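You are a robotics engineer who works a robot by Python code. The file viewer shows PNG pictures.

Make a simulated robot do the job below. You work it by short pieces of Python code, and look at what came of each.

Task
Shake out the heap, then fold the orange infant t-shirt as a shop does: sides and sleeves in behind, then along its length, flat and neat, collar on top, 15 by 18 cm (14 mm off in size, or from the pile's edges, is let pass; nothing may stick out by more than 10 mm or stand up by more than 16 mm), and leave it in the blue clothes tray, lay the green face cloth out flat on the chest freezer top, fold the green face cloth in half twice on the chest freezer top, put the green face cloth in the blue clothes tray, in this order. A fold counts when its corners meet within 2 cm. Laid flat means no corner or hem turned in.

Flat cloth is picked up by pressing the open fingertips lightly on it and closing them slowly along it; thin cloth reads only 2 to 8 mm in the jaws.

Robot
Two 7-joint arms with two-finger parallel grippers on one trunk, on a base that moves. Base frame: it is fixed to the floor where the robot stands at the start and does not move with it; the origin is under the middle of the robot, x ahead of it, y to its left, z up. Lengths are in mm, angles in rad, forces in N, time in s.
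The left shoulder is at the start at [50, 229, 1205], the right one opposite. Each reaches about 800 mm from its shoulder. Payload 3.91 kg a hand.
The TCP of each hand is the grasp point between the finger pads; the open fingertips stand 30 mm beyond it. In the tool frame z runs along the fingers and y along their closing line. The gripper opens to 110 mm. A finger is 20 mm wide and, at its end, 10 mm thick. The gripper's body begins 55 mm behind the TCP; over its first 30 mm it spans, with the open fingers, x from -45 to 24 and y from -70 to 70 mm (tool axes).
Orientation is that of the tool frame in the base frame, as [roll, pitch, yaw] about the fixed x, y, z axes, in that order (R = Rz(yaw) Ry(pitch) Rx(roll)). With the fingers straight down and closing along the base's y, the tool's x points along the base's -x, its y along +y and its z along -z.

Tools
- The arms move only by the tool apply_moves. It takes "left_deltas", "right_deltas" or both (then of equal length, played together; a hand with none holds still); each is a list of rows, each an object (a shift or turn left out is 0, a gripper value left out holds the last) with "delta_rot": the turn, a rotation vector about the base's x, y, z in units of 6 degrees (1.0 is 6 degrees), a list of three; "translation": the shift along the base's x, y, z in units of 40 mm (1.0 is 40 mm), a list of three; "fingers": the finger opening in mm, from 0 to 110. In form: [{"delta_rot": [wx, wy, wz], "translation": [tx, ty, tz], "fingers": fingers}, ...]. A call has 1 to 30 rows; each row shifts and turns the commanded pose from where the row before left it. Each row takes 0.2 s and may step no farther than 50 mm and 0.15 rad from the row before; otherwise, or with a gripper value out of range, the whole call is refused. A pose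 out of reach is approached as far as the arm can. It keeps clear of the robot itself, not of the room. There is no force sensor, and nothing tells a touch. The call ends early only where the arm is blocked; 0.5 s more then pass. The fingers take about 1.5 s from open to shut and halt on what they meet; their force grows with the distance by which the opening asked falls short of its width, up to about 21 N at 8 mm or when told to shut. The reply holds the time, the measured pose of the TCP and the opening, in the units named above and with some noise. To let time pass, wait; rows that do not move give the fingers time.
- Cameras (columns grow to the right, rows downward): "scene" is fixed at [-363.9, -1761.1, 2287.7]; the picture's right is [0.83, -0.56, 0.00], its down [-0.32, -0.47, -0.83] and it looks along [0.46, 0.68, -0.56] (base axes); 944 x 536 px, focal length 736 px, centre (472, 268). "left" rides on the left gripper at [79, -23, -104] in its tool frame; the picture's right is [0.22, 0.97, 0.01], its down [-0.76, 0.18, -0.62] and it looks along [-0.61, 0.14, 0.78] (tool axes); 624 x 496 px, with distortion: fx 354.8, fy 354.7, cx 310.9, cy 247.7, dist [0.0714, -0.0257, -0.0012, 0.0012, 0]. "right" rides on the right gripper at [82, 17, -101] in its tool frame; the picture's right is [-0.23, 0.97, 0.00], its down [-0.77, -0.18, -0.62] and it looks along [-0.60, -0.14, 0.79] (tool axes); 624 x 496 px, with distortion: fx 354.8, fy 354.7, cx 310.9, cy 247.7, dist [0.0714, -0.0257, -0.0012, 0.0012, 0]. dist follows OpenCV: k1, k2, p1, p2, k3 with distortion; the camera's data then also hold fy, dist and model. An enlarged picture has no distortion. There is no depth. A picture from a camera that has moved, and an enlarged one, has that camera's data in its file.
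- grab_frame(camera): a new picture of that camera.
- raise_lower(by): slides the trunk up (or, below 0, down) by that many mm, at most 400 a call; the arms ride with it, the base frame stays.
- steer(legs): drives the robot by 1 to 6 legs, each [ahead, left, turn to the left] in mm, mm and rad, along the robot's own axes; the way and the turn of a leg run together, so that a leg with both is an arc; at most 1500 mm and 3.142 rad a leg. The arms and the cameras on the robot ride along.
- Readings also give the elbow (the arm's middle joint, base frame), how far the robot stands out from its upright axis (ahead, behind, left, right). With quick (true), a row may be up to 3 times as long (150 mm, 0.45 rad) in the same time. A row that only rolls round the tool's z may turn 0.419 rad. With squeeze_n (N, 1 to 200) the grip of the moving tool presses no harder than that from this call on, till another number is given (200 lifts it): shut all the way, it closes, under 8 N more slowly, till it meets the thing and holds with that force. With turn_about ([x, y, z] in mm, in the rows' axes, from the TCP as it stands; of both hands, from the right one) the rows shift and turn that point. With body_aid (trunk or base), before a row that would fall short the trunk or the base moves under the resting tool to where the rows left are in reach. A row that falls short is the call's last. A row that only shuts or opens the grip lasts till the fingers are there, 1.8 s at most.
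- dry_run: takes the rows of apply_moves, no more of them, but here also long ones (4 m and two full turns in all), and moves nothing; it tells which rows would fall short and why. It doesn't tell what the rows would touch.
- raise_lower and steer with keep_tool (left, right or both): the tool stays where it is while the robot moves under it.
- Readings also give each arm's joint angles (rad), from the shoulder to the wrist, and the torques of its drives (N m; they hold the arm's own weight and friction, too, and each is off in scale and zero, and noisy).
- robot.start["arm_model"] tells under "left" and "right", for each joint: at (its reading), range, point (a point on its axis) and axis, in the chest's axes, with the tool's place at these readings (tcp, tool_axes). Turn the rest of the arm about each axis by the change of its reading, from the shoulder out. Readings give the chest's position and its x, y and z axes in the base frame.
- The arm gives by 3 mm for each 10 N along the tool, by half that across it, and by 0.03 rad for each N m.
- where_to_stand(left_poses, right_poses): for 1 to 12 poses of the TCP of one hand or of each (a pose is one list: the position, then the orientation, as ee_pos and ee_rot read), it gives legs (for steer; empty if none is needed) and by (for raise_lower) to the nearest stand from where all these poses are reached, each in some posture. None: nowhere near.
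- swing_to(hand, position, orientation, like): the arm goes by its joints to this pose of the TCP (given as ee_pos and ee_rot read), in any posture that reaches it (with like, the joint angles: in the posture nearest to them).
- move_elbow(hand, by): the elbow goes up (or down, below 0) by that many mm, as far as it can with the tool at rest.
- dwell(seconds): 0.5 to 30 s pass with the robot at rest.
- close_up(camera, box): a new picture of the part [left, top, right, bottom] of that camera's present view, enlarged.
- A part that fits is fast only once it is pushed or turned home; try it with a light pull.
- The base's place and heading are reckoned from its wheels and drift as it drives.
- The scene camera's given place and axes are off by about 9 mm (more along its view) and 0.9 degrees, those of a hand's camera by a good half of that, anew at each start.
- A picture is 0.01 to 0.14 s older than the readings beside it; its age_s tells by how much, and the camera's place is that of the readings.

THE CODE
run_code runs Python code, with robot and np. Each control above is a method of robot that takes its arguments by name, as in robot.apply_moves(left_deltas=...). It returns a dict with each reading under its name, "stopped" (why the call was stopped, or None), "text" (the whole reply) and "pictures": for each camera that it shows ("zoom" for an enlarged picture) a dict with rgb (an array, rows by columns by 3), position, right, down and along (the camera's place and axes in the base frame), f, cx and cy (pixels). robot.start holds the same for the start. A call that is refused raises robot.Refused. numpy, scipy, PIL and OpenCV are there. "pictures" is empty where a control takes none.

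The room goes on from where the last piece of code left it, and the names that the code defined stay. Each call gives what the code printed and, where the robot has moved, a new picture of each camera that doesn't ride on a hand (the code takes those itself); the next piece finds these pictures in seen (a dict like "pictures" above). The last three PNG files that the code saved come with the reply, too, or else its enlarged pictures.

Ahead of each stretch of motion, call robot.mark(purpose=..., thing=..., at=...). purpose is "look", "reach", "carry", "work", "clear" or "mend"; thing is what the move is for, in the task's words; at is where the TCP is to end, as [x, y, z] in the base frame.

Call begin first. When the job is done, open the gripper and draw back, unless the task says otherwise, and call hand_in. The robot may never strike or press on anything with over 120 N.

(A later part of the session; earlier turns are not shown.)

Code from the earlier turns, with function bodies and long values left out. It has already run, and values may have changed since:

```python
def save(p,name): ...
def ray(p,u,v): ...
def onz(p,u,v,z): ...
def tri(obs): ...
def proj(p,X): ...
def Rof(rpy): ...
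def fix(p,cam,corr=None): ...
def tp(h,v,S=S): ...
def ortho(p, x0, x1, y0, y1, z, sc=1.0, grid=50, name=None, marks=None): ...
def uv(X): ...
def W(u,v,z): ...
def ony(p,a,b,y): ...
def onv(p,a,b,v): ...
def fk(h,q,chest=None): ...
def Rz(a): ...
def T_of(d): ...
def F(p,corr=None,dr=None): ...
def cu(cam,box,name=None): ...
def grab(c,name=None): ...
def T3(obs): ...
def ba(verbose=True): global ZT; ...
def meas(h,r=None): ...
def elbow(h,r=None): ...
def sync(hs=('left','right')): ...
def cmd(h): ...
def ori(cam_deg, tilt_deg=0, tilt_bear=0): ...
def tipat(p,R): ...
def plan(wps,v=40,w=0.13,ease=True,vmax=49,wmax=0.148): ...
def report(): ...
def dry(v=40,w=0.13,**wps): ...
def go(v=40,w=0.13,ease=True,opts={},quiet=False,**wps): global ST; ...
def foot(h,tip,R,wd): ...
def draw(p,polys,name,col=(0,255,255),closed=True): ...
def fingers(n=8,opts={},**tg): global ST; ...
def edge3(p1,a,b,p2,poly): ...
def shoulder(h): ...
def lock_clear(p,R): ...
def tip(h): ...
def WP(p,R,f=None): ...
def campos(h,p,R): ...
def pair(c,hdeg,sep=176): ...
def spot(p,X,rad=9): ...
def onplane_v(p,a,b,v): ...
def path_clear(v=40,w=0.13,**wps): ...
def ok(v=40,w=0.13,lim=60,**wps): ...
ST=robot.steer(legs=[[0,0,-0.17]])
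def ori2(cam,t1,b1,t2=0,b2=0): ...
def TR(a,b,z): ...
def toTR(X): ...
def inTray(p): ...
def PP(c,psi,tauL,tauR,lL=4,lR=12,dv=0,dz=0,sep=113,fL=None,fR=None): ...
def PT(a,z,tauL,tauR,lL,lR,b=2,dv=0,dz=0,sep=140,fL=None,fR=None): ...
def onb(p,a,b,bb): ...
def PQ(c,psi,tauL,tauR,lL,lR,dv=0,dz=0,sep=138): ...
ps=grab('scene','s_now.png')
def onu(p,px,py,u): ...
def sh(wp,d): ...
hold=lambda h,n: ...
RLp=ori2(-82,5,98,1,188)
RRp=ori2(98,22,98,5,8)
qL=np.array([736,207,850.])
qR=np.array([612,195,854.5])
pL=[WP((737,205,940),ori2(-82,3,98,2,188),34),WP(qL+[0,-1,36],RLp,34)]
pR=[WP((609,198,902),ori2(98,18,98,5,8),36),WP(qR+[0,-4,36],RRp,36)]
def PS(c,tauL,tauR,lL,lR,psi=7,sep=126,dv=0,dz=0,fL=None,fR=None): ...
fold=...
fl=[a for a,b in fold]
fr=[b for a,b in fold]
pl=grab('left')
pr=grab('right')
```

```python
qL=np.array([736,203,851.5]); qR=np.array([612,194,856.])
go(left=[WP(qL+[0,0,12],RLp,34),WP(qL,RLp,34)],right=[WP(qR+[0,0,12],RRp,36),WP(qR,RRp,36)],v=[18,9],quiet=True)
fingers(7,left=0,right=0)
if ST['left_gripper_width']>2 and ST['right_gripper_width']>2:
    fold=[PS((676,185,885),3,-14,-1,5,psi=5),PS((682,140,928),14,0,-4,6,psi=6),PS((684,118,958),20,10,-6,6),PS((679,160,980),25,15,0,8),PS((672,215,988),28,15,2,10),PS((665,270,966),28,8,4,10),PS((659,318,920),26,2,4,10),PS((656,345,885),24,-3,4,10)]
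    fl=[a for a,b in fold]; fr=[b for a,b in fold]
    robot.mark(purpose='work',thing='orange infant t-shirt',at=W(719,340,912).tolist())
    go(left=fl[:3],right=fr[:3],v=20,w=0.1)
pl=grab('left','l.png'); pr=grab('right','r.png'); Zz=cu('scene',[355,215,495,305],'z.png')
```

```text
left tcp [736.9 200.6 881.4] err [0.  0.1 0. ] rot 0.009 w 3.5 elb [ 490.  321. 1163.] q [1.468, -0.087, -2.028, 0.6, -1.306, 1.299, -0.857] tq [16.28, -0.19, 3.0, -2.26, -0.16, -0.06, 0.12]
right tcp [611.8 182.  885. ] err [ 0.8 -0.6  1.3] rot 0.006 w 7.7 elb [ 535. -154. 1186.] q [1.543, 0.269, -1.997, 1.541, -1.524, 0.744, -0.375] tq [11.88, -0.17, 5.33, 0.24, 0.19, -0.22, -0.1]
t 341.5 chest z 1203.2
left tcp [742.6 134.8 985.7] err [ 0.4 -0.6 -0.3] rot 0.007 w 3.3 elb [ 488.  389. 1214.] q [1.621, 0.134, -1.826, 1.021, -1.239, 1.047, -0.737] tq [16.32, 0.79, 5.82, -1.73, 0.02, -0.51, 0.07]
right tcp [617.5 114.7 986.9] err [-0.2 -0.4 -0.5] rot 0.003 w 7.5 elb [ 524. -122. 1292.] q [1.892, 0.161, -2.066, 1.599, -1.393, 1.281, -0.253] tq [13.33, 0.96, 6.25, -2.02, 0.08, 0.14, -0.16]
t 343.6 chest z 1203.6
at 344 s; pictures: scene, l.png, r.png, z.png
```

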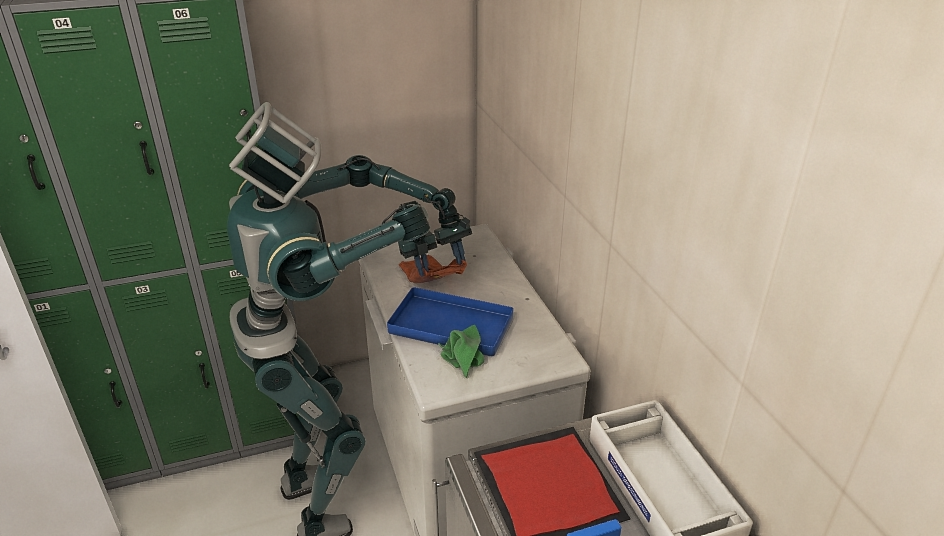

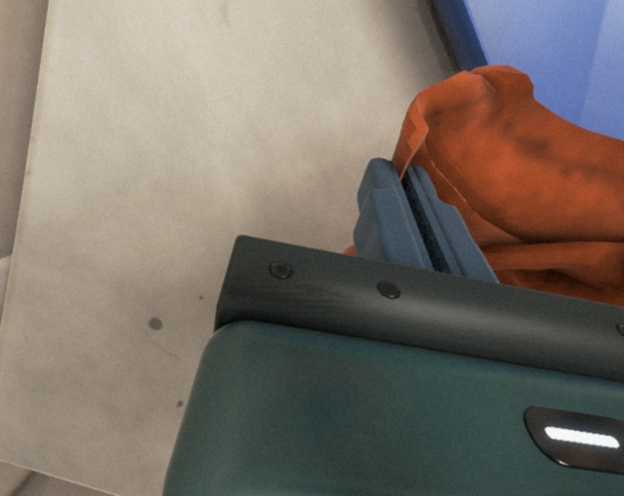

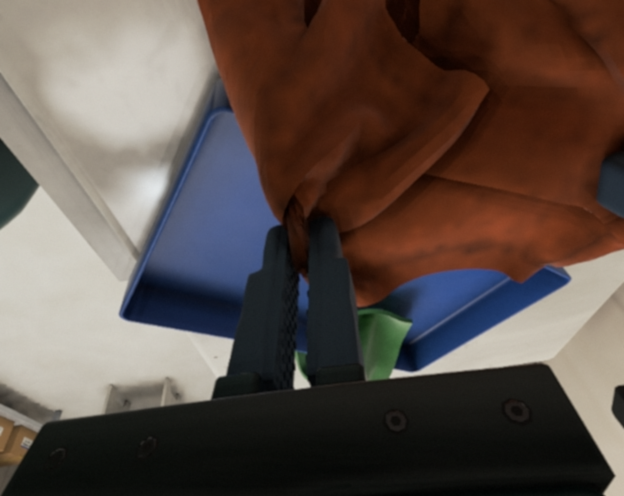

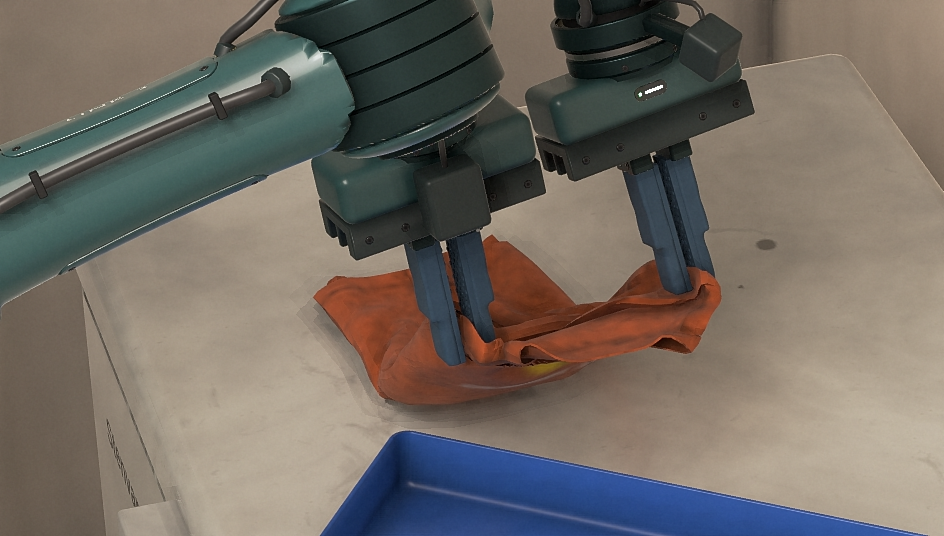

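```python
print(onz(F(Zz),316,298,855).round(),onz(F(Zz),493,238,857).round(),onz(F(Zz),386,402,853).round())
go(left=fl[3:6],right=fr[3:6],v=20,w=0.1)
pl=grab('left','l.png'); pr=grab('right','r.png'); Zz=cu('scene',[355,215,495,305],'z.png')
```

```text
[588. 344. 855.] [705. 370. 857.] [600. 229. 853.]
left tcp [727.6 291.6 991.4] err [-0.2 -0.2 -1. ] rot 0.007 w 3.5 elb [ 451.  492. 1197.] q [1.562, 0.49, -1.717, 1.038, -1.031, 1.246, -1.112] tq [15.93, 0.65, 5.96, -0.66, 0.22, -0.38, 0.11]
right tcp [596.7 265.6 995. ] err [-0.1 -0.2 -0.3] rot 0.007 w 7.5 elb [ 503.    5. 1267.] q [1.819, -0.258, -1.969, 1.192, -1.363, 1.344, -0.213] tq [12.85, 2.58, 5.65, -2.16, -0.11, -0.13, -0.12]
t 346.3 chest z 1202.7
at 347 s; pictures: scene, l.png, r.png, z.png
```

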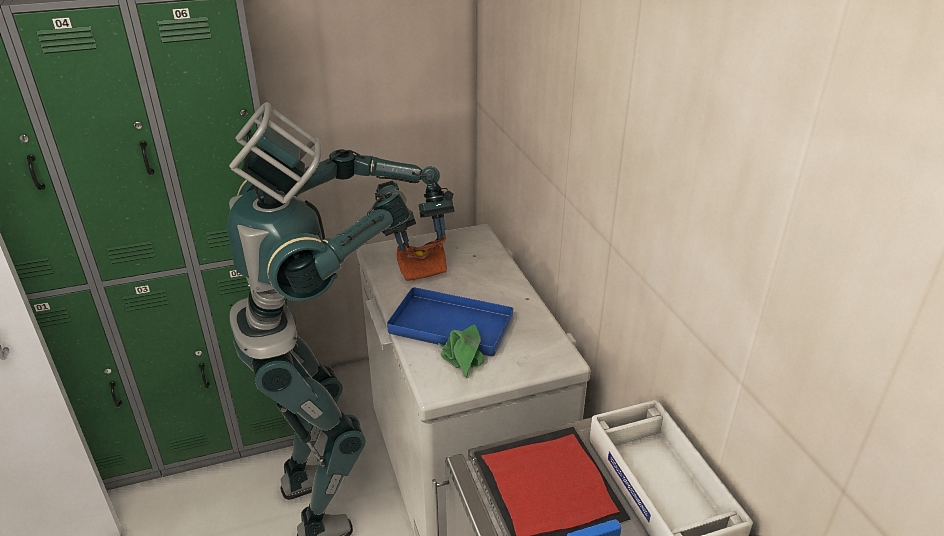

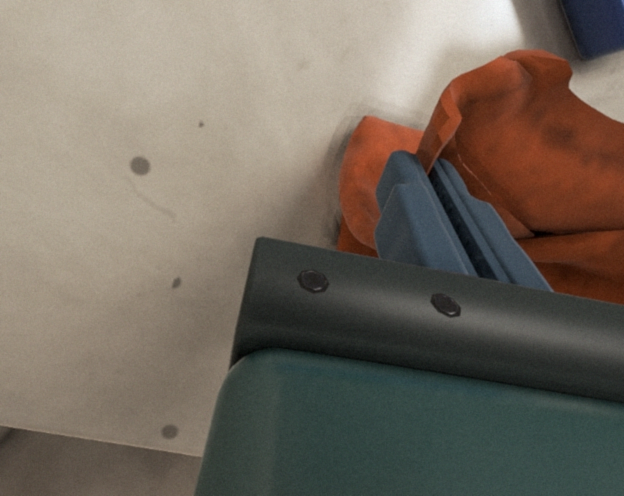

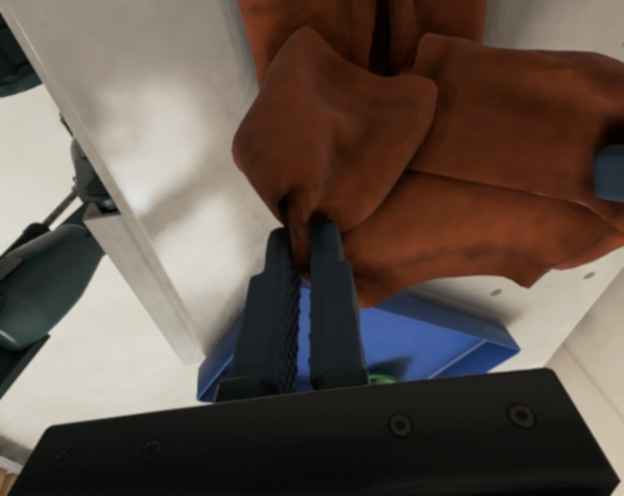

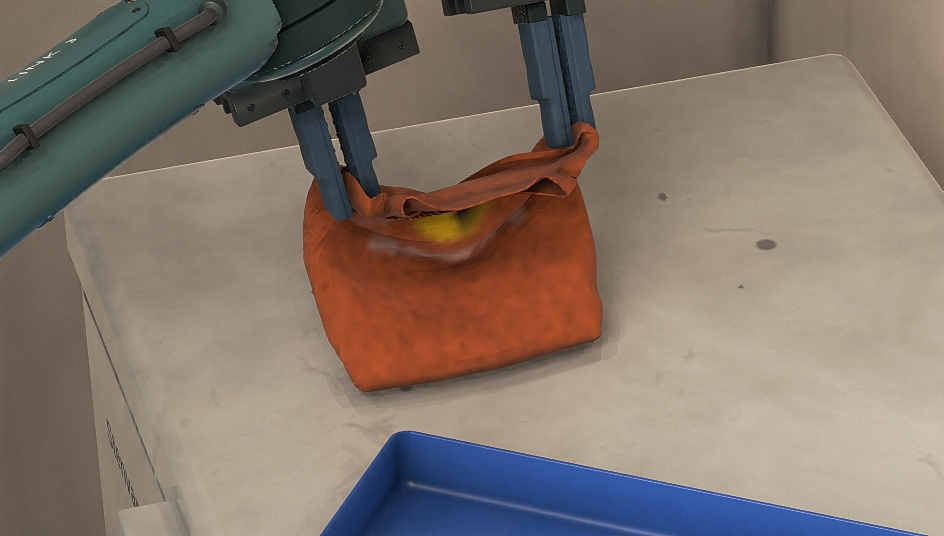

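```python
for z_ in (852,858): print(onz(F(Zz),365,391,z_).round(),onz(F(Zz),600,338,z_).round())
print(T3([(Zz,600,336),(pl,365,117)]))
print('hem part sides in right cam',[onz(F(pr),*px,858).round() for px in [(240,0),(257,75),(487,0),(483,45)]])
print('left cam', [onz(F(pl),*px,856).round() for px in [(337,245),(341,225)]])
```

```text
[591. 245. 852.] [736. 253. 852.]
[590. 236. 858.] [733. 245. 858.]
(array([730.7, 239.4, 863.4]), [1.0, 1.0])
hem part sides in right cam [array([596., 333., 858.]), array([598., 298., 858.]), array([731., 315., 858.]), array([735., 293., 858.])]
left cam [array([717., 327., 856.]), array([719., 312., 856.])]
at 347 s; pictures: none, as the robot has not moved
```

```python
a_,b_=PS((656,288,922),28,-4,4,10)
if ok(left=[a_],right=[b_],v=16,w=0.08): go(left=[a_],right=[b_],v=16,w=0.08)
pl=grab('left','l.png'); pr=grab('right','r.png'); Zz=cu('scene',[355,215,495,305],'z.png')
```

```text
locker clearance 79; 5 rows: every row is in reach
left tcp [718.7 309.8 947.5] err [-0.1 -0.1 -0.9] rot 0.007 w 3.3 elb [ 443.  503. 1176.] q [1.485, 0.532, -1.724, 1.051, -1.052, 1.19, -1.168] tq [16.76, 0.1, 5.98, -0.71, 0.26, -0.15, 0.19]
right tcp [588.5 277.1 950.9] err [-0.  -0.5 -0.6] rot 0.006 w 7.5 elb [ 517.  -17. 1246.] q [1.742, -0.178, -2.0, 1.312, -1.447, 1.082, -0.131] tq [12.75, 0.94, 6.2, -1.77, 0.0, -0.26, -0.12]
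t 348.1 chest z 1203.2
at 348 s; pictures: scene, l.png, r.png, z.png
```

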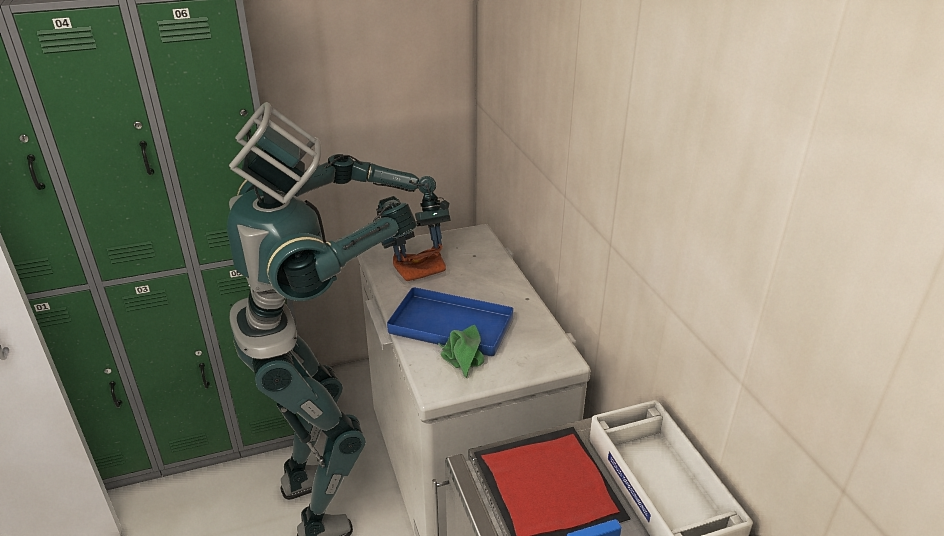

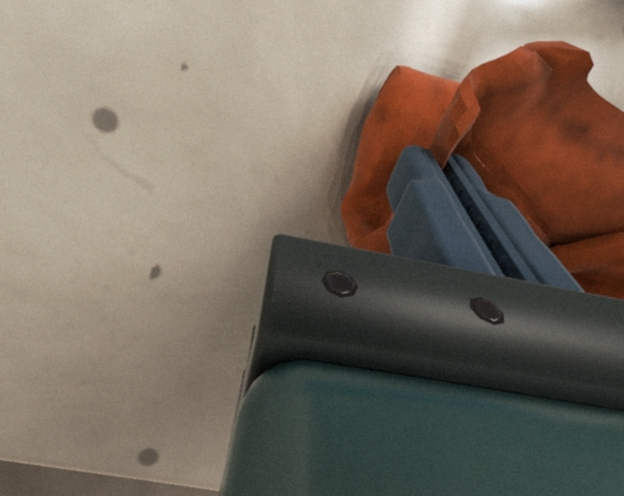

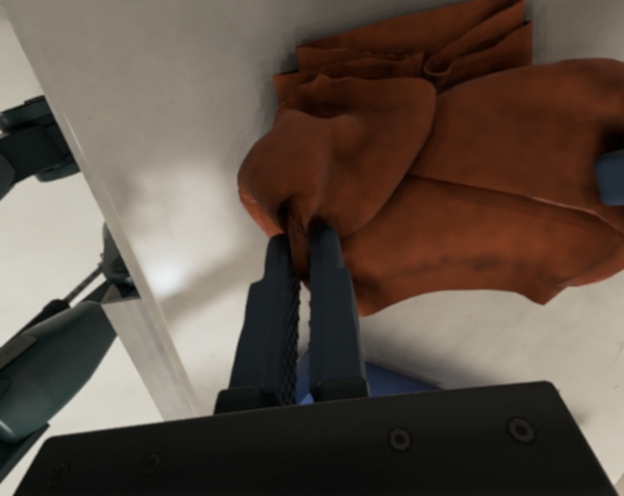

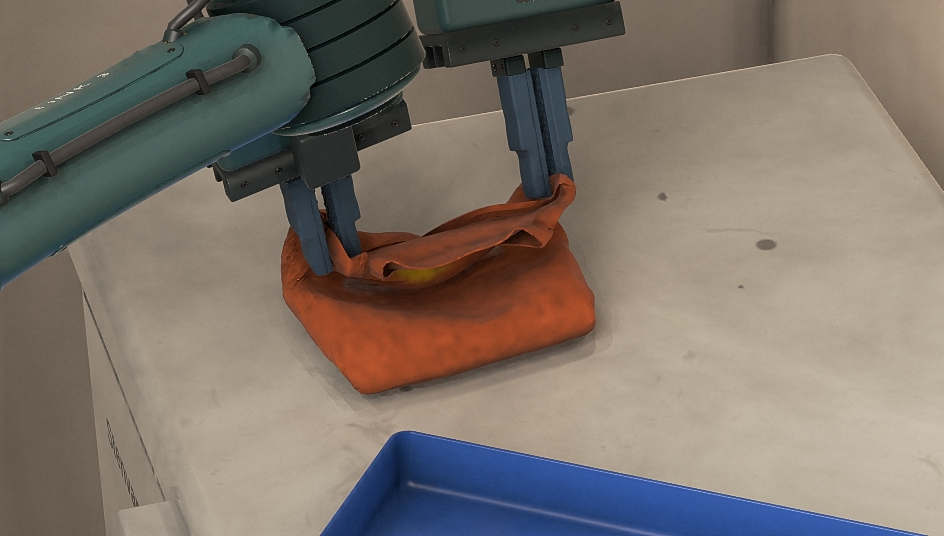

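```python
print('hem',[onz(F(pr),*px,z_).round() for px,z_ in [((298,45),854),((400,15),854),((470,0),854),((274,74),860),((532,22),860)]])
print('fold',[onz(F(Zz),*px,z_).round() for px,z_ in [((365,393),854),((480,366),854),((594,328),856)]], T3([(Zz,594,320),(pl,398,66)]))
print('curl', T3([(Zz,283,285),(pr,238,185)]))
a2=ortho(F(pr),540,790,170,400,857,2.4,grid=25,name='o1.png')
```

```text
hem [array([608., 353., 854.]), array([658., 359., 854.]), array([692., 361., 854.]), array([594., 343., 860.]), array([722., 348., 860.])]
fold [array([590., 240., 854.]), array([660., 245., 854.]), array([734., 259., 856.])] (array([729.5, 245.4, 870.9]), [0.5, 0.5])
curl (array([564.5, 304.1, 893.9]), [4.1, 4.1])
at 348 s; pictures: o1.png
```

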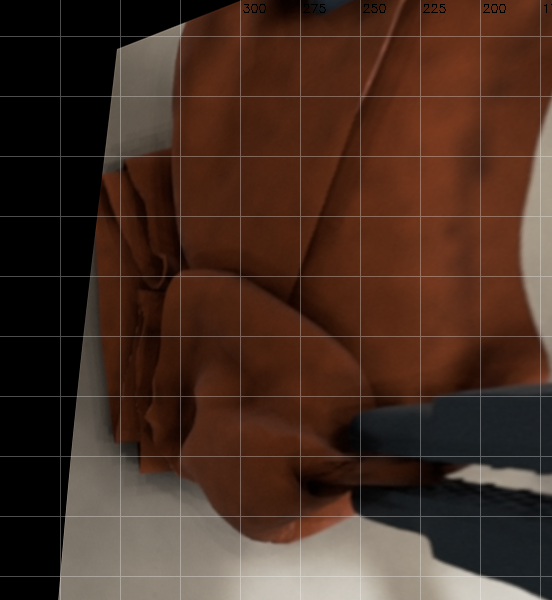

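```python
o,d=ray(F(ps),476,150); print('room corner',(o+d*(1040-o[0])/d[0]).round())
a_,b_=PS((653,310,932),38,2,4,8); c_,d_=PS((651,328,920),46,0,4,8,sep=130)
if ok(left=[a_,c_],right=[b_,d_],v=14,w=0.09): go(left=[a_,c_],right=[b_,d_],v=14,w=0.09)
pl=grab('left','l.png'); pr=grab('right','r.png'); Zz=cu('scene',[365,225,475,295],'z.png')
```

```text
room corner [1040.  816. 1025.]
locker clearance 68; 5 rows: every row is in reach
left tcp [714.5 357.7 939.9] err [-0.2  0.2 -0.9] rot 0.009 w 3.3 elb [ 417.  529. 1138.] q [1.316, 0.639, -1.539, 0.913, -0.822, 1.253, -1.497] tq [16.69, 0.74, 5.56, -0.52, 0.54, -0.23, 0.07]
right tcp [582.6 318.8 949.1] err [ 0.3 -0.8 -0.6] rot 0.003 w 7.5 elb [ 495.   35. 1228.] q [1.684, -0.363, -1.983, 1.04, -1.379, 1.206, -0.223] tq [12.26, 0.59, 5.54, -1.58, 0.09, -0.24, -0.06]
t 350.0 chest z 1203.2
at 350 s; pictures: scene, l.png, r.png, z.png
```

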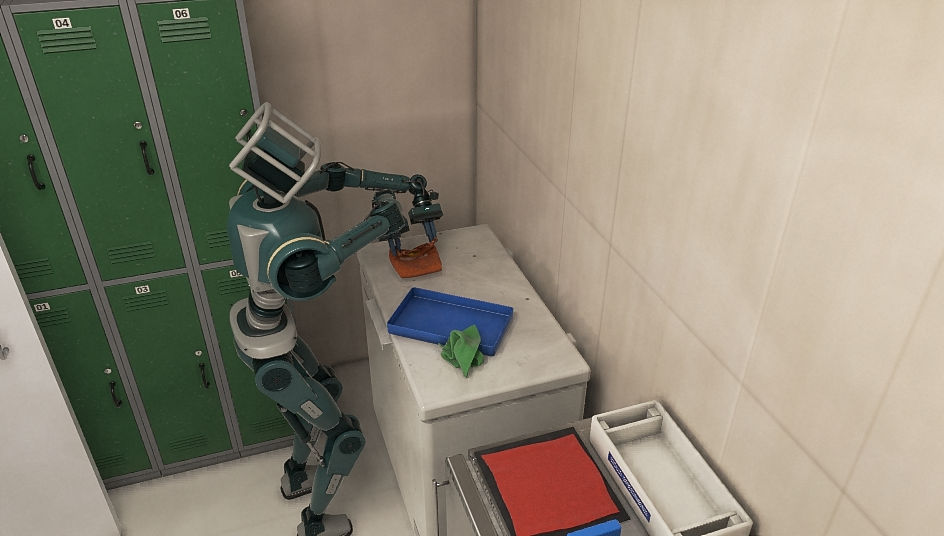

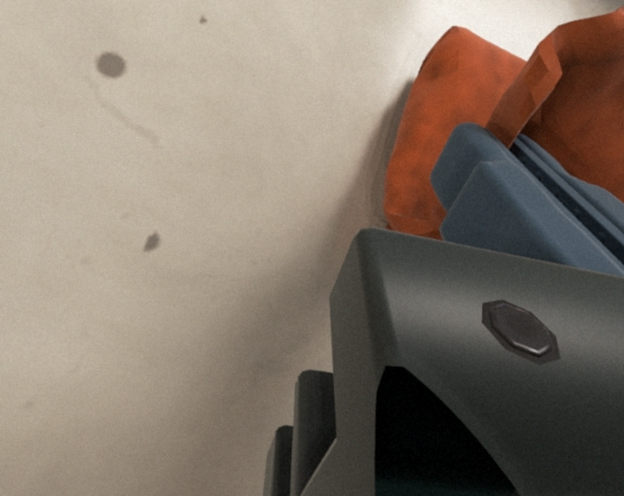

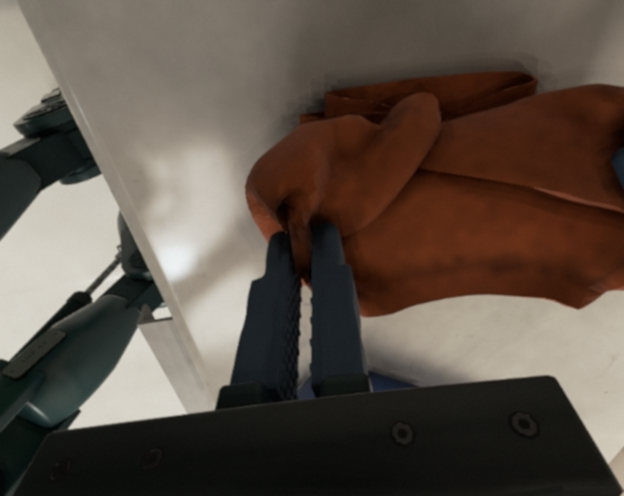

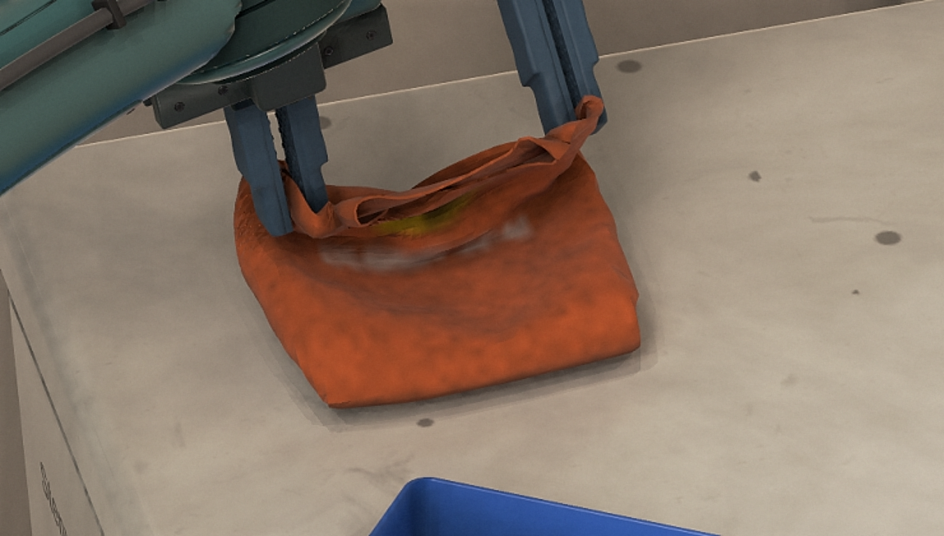

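```python
Rr_=cmd('right')[1]; t_=tip('right'); print(t_)
pR=[WP(t_+[2,2,0],Rr_,20),WP(t_+[2,22,8],ori2(97,8,97,8,7),24),WP(t_+[-4,60,30],ori2(97,20,97,8,7),26)]
if ok(right=pR,v=[1.2,12,18]): go(right=pR,v=[1.2,12,18])
pl=grab('left','l.png'); pr=grab('right','r.png'); Zz=cu('scene',[365,225,475,295],'z.png')
```

```text
[586.48450014 320.07849268 920.        ]
locker clearance 999; 7 rows: every row is in reach
left tcp [714.7 357.4 939.9] err [-0.  -0.1 -0.9] rot 0.007 w 3.3 elb [ 418.  529. 1138.] q [1.318, 0.637, -1.541, 0.913, -0.826, 1.255, -1.497] tq [15.42, 1.35, 5.86, 0.27, 0.61, 0.03, 0.12]
right tcp [579.5 368.9 978. ] err [-0.2 -0.5  0.1] rot 0.002 w 25.3 elb [ 506.   14. 1223.] q [1.658, -0.284, -1.866, 1.108, -1.408, 0.953, -0.218] tq [13.57, 1.48, 6.43, -1.32, 0.04, -0.47, -0.14]
t 352.5 chest z 1203.2
at 353 s; pictures: scene, l.png, r.png, z.png
```

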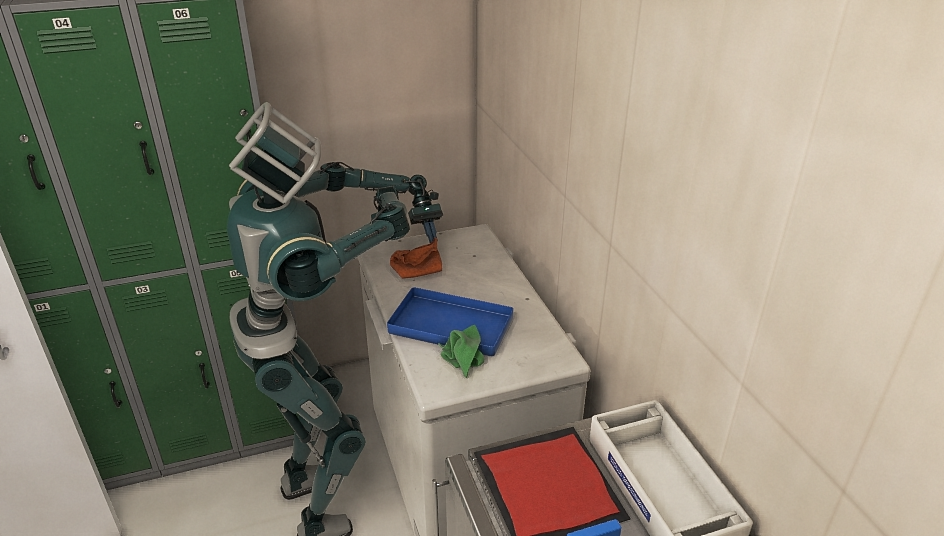

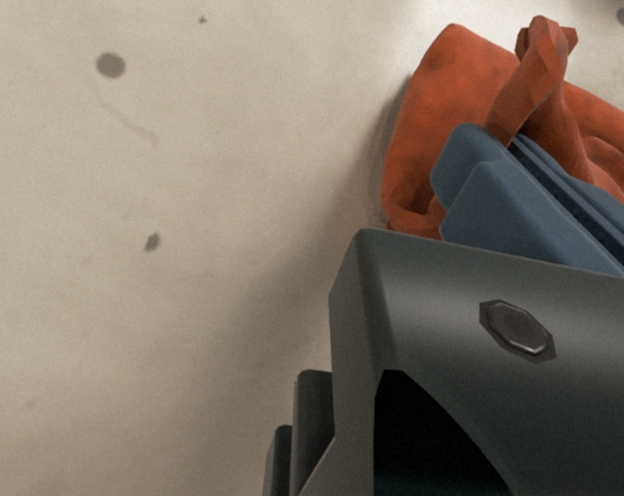

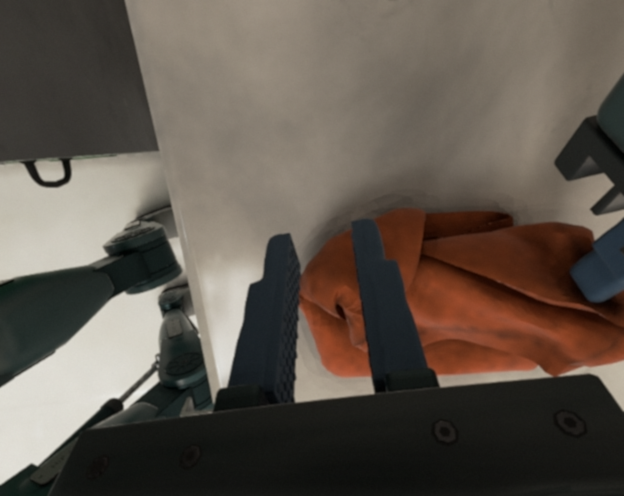

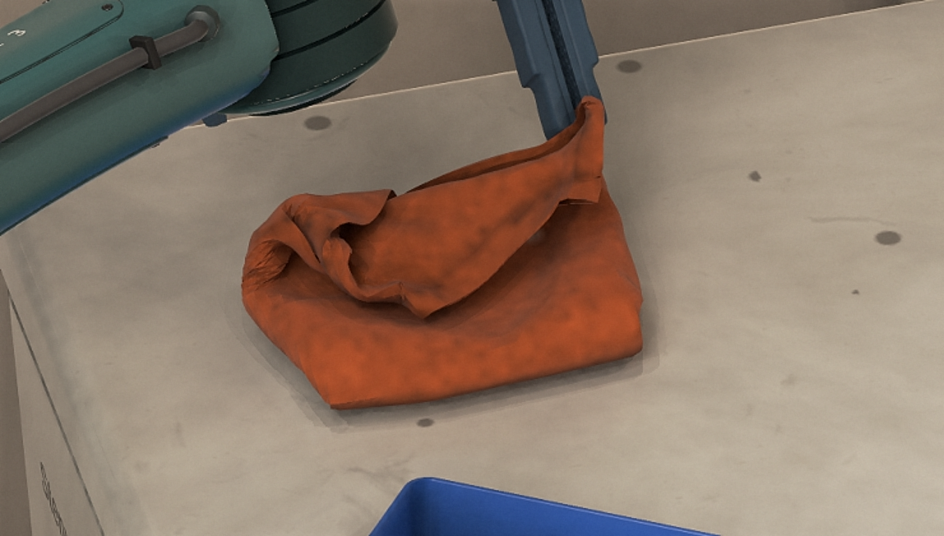

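```python
for z_ in (870,880,890): print(z_,[onz(F(Zz),*px,z_)[:2].round() for px in [(425,317),(490,275),(345,275)]])
RRg=ori(187,40,97)
pR=[WP((590,330,965),ori(125,24,90),28),WP((612,262,945),ori(165,34,95),30),WP((626,236,918),RRg,30)]
robot.mark(purpose='mend',thing='collar of the orange t-shirt',at=W(628,217,941).tolist())
if ok(right=pR,v=30,w=0.14): go(right=pR,v=30,w=0.14)
pl=grab('left','l.png'); pr=grab('right','r.png'); Zz=cu('scene',[365,225,475,295],'z.png')
```

```text
870 [array([630., 296.]), array([668., 320.]), array([605., 342.])]
880 [array([627., 281.]), array([664., 305.]), array([601., 327.])]
890 [array([623., 267.]), array([660., 291.]), array([598., 312.])]
locker clearance 999; 13 rows: every row is in reach
left tcp [714.7 357.5 939.9] err [-0.1 -0.  -0.9] rot 0.007 w 3.3 elb [ 418.  529. 1138.] q [1.318, 0.637, -1.541, 0.911, -0.826, 1.255, -1.497] tq [15.48, 1.32, 5.92, 0.17, 0.61, 0.02, 0.15]
right tcp [628.3 216.  940.6] err [-0.1 -0.8 -0.4] rot 0.003 w 30.4 elb [ 524. -177. 1136.] q [1.349, 0.347, -1.63, 1.454, -1.36, 0.812, -2.227] tq [14.47, -0.51, 7.43, 0.87, 0.34, -0.57, -0.06]
t 355.7 chest z 1203.2
at 356 s; pictures: scene, l.png, r.png, z.png
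```

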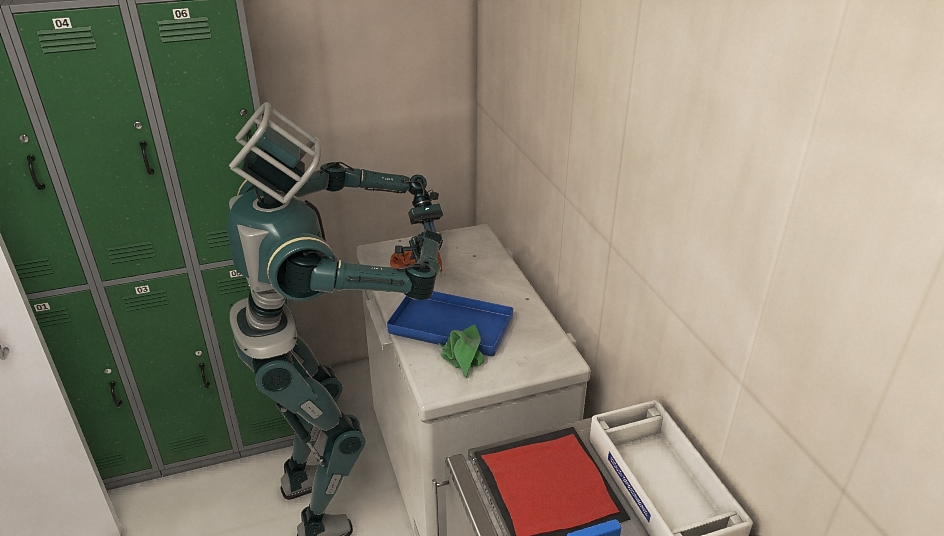

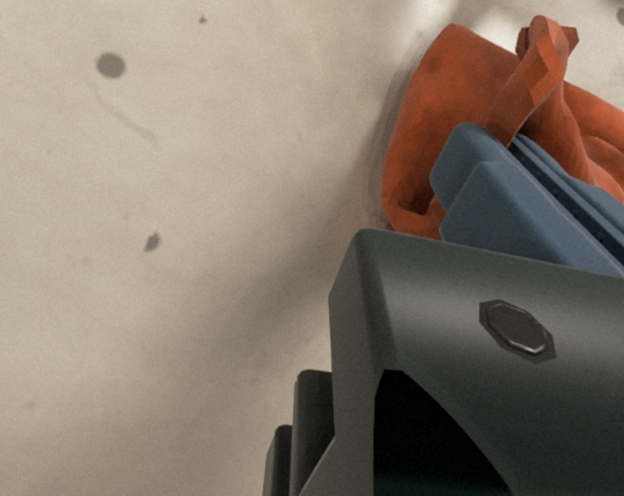

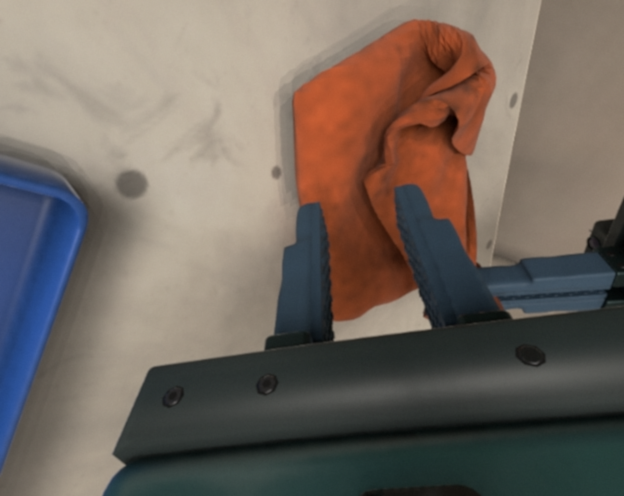

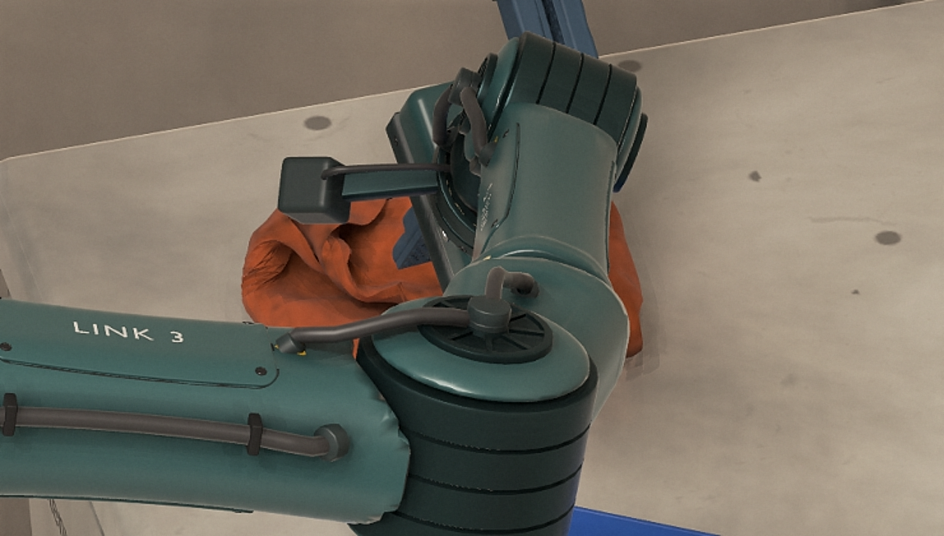

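```python
Rz_=cu('right',[280,60,500,235],'rz.png')
print('tab',T3([(Zz,426,317),(pr,366,178)]),'tab2',T3([(Zz,403,284),(pr,386,165)]))
print('fold near',T3([(Zz,332,407),(pr,293,95)]),'fold far',T3([(Zz,641,350),(pr,336,320)]))
print('spot',T3([(Zz,425,423),(pr,276,172)]), onz(F(pr),276,172,849), onz(F(Zz),425,423,849))
```

```text
tab (array([623.6, 263.2, 893.4]), [1.2, 1.2]) tab2 (array([610.7, 254.8, 916.5]), [1.1, 1.1])
fold near (array([577.9, 245.3, 865.9]), [4.2, 4.2]) fold far (array([717.4, 239.6, 876.8]), [6.6, 6.6])
spot (array([614.5, 230.2, 860. ]), [2.9, 2.9]) [622.24231905 237.65886712 849.        ] [615.28868534 243.74292034 849.        ]
at 356 s; pictures: rz.png
```

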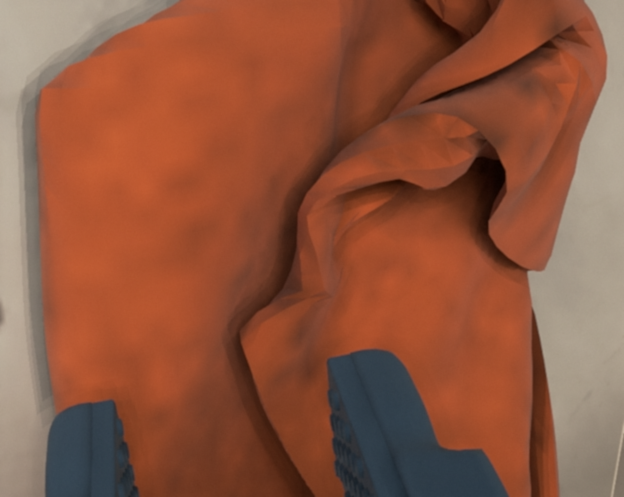

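```python
def Fo(p,off): 
    q=F(p); q=dict(q); q['position']=q['position']-np.array(off,float); return q
q_=Fo(pr,(7,-6,0)); S_=F(Zz)
for nm,s_,r_ in [('tab',(426,317),(366,178)),('tab2',(403,284),(386,165)),('foldnear',(332,407),(293,95)),('foldfar',(641,350),(336,320)),('spot',(425,423),(276,172)),('sleeve corner',(392,190),(472,154))]:
    print(nm,tri([(S_,*s_),(q_,*r_)]))
print(F(pr)['position'].round())
for z_ in (866,872,878,884): print(z_,onz(F(pr),366,178,z_).round(),onz(F(pr),380,225,z_+6).round())
```

```text
tab (array([629.5, 290.5, 873.7]), [0.0, 0.0])
tab2 (array([618.4, 289.4, 892.5]), [2.0, 2.0])
foldnear (array([576.4, 256.4, 858.2]), [0.3, 0.3])
foldfar (array([721.1, 252.3, 868. ]), [6.7, 6.7])
spot (array([615.2, 243.6, 849.1]), [0.0, 0.0])
sleeve corner (array([634.4, 365.5, 896.5]), [0.4, 0.4])
[ 551.  138. 1018.]
866 [641. 292. 866.] [676. 298. 872.]
872 [638. 286. 872.] [671. 291. 878.]
878 [634. 280. 878.] [666. 285. 884.]
884 [630. 274. 884.] [661. 278. 890.]
at 356 s; pictures: none, as the robot has not moved
```

```python
pR=[WP((658,275,893),RRg,36),WP((660,292,887),RRg,36),WP((657,308,887),RRg,36),WP((649,310,887),RRg,36)]
if ok(right=pR,v=[22,12,10,10]): go(right=pR,v=[22,12,10,10])
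pl=grab('left','l.png'); pr=grab('right','r.png'); Rz_=cu('right',[250,90,500,290],'rz.png')
```

```text
locker clearance 999; 8 rows: every row is in reach
left tcp [714.6 357.3 939.7] err [-0.1 -0.2 -1.1] rot 0.007 w 3.3 elb [ 418.  529. 1138.] q [1.318, 0.637, -1.541, 0.913, -0.826, 1.255, -1.497] tq [15.96, 1.68, 5.59, 0.07, 0.6, 0.03, 0.18]
right tcp [651.7 290.6 909.8] err [ 0.3 -0.3 -0.2] rot 0.002 w 35.4 elb [ 523.  -87. 1117.] q [1.295, 0.054, -1.625, 1.058, -1.29, 0.826, -2.372] tq [14.76, -0.77, 6.36, 1.4, 0.45, -0.61, -0.15]
t 357.7 chest z 1202.6
at 358 s; pictures: scene, l.png, r.png, rz.png
```

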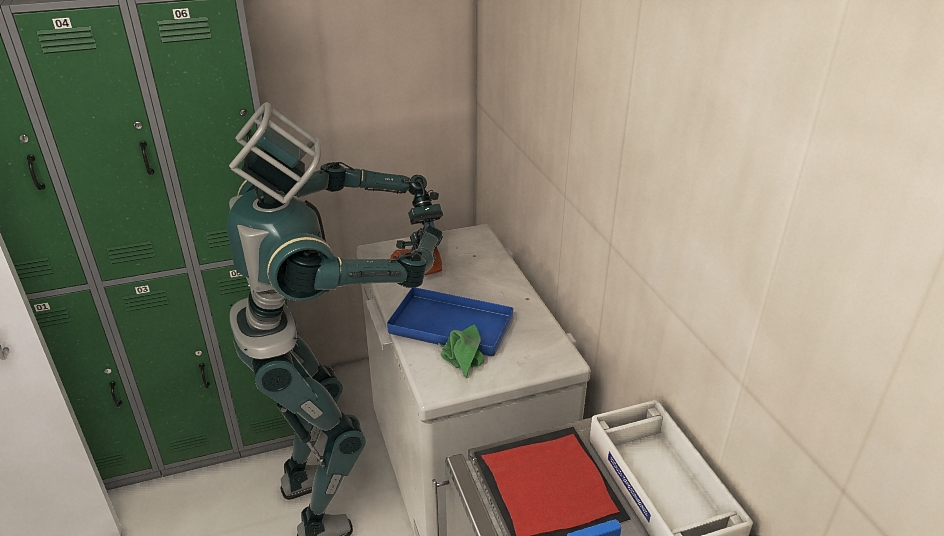

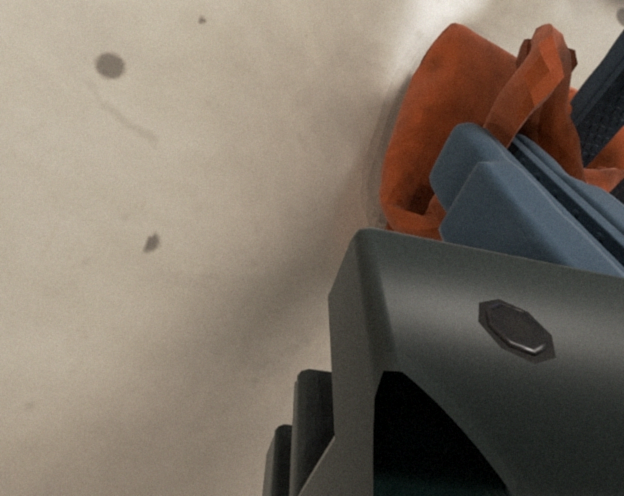

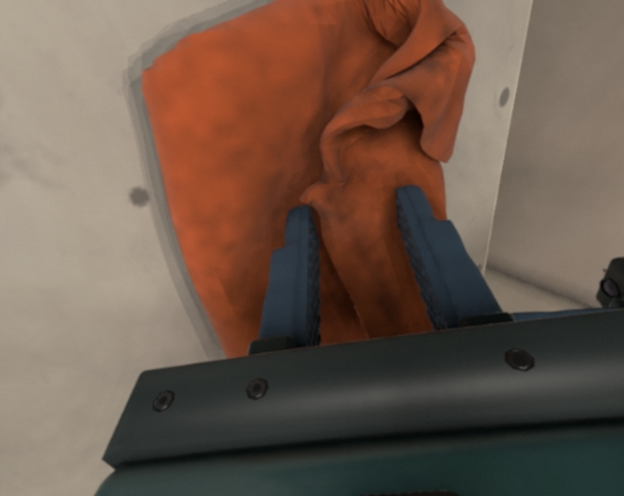

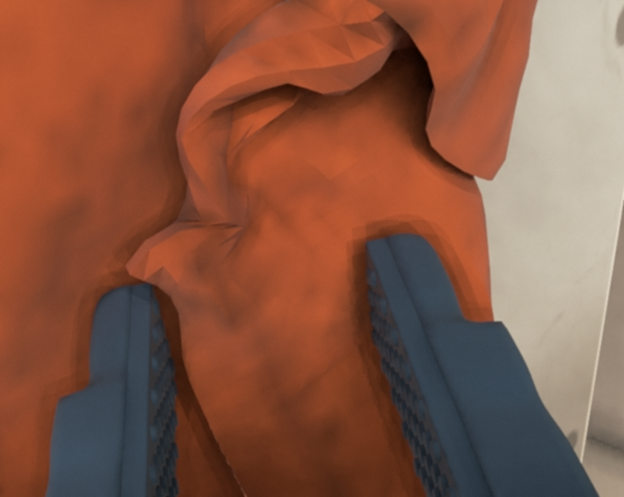

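```python
go(right=[WP((652,306,881),RRg,36),WP((651,318,881),RRg,36)],v=8,quiet=True)
Rz0=cu('right',[250,90,500,290],'rz0.png')
fingers(6,right=0)
Rz_=cu('right',[250,90,500,290],'rz.png'); pl=grab('left','l.png')
```

```text
left tcp [714.6 357.5 939.9] err [-0.2 -0.  -0.9] rot 0.007 w 3.3 elb [ 418.  529. 1138.] q [1.318, 0.637, -1.541, 0.913, -0.826, 1.255, -1.497] tq [15.55, 1.35, 5.66, 0.03, 0.61, -0.01, 0.13]
right tcp [653.9 298.5 903.7] err [ 0.6 -0.3 -0.3] rot 0.004 w 3.5 elb [ 520.  -75. 1113.] q [1.281, 0.017, -1.62, 0.998, -1.285, 0.833, -2.4] tq [14.9, -1.52, 6.25, 1.28, 0.37, -0.54, -0.1]
t 361.6 chest z 1202.7
at 362 s; pictures: scene, rz0.png, rz.png, l.png
```

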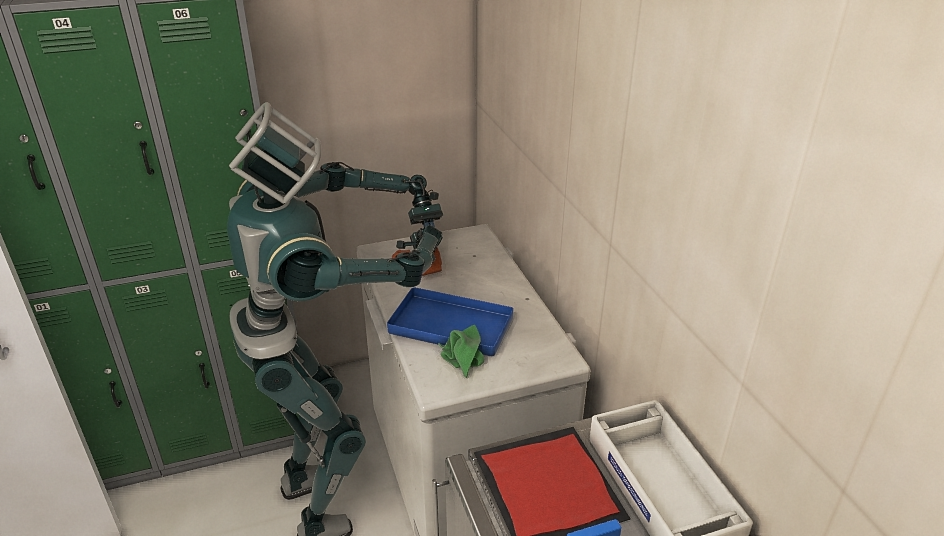

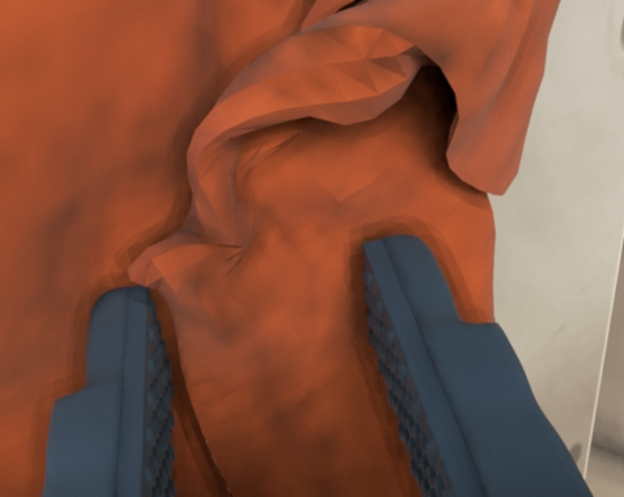

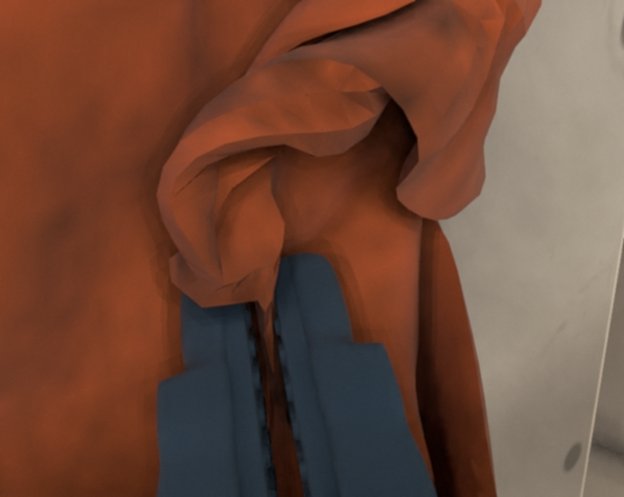

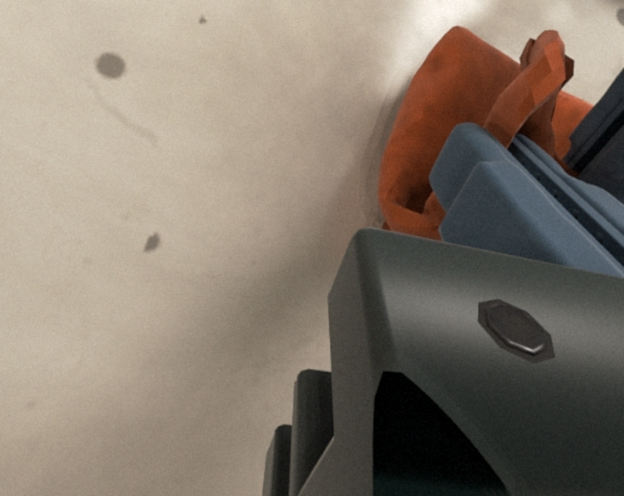

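```python
RRh=ori2(187,22,97,8,7)
pR=[WP((646,320,908),ori2(187,32,97,4,7)),WP((630,342,930),RRh)]
Rl_=cmd('left')[1]; tl=tip('left'); print(tl)
pL=[WP(tl+[0,3,0],ori2(-83,46,-83,8,187)),WP(tl+[-1,10,0],ori2(-83,46,-83,12,187))]
if ok(right=pR,left=pL,v=14,w=0.1): go(right=pR,left=pL,v=14,w=0.1)
pl=grab('left','l.png'); pr=grab('right','r.png'); Zz=cu('scene',[365,225,475,295],'z.png')
```

```text
[715.51549986 335.92150732 920.        ]
locker clearance 70; 7 rows: every row is in reach
left tcp [717.2 367.1 939.7] err [-0.2 -0.7 -0.6] rot 0.004 w 3.3 elb [ 443.  492. 1136.] q [1.33, 0.492, -1.545, 0.606, -0.791, 1.501, -1.559] tq [16.81, 1.03, 3.96, 0.24, 0.56, 0.09, 0.12]
right tcp [627.7 330.  957.9] err [ 0.4 -0.3  0.4] rot 0.004 w 3.5 elb [ 522.  -24. 1192.] q [1.55, -0.152, -1.794, 1.089, -1.478, 0.96, -1.936] tq [14.14, -0.36, 6.58, -0.6, 0.17, -0.48, -0.1]
t 363.4 chest z 1202.7
at 363 s; pictures: scene, l.png, r.png, z.png
```

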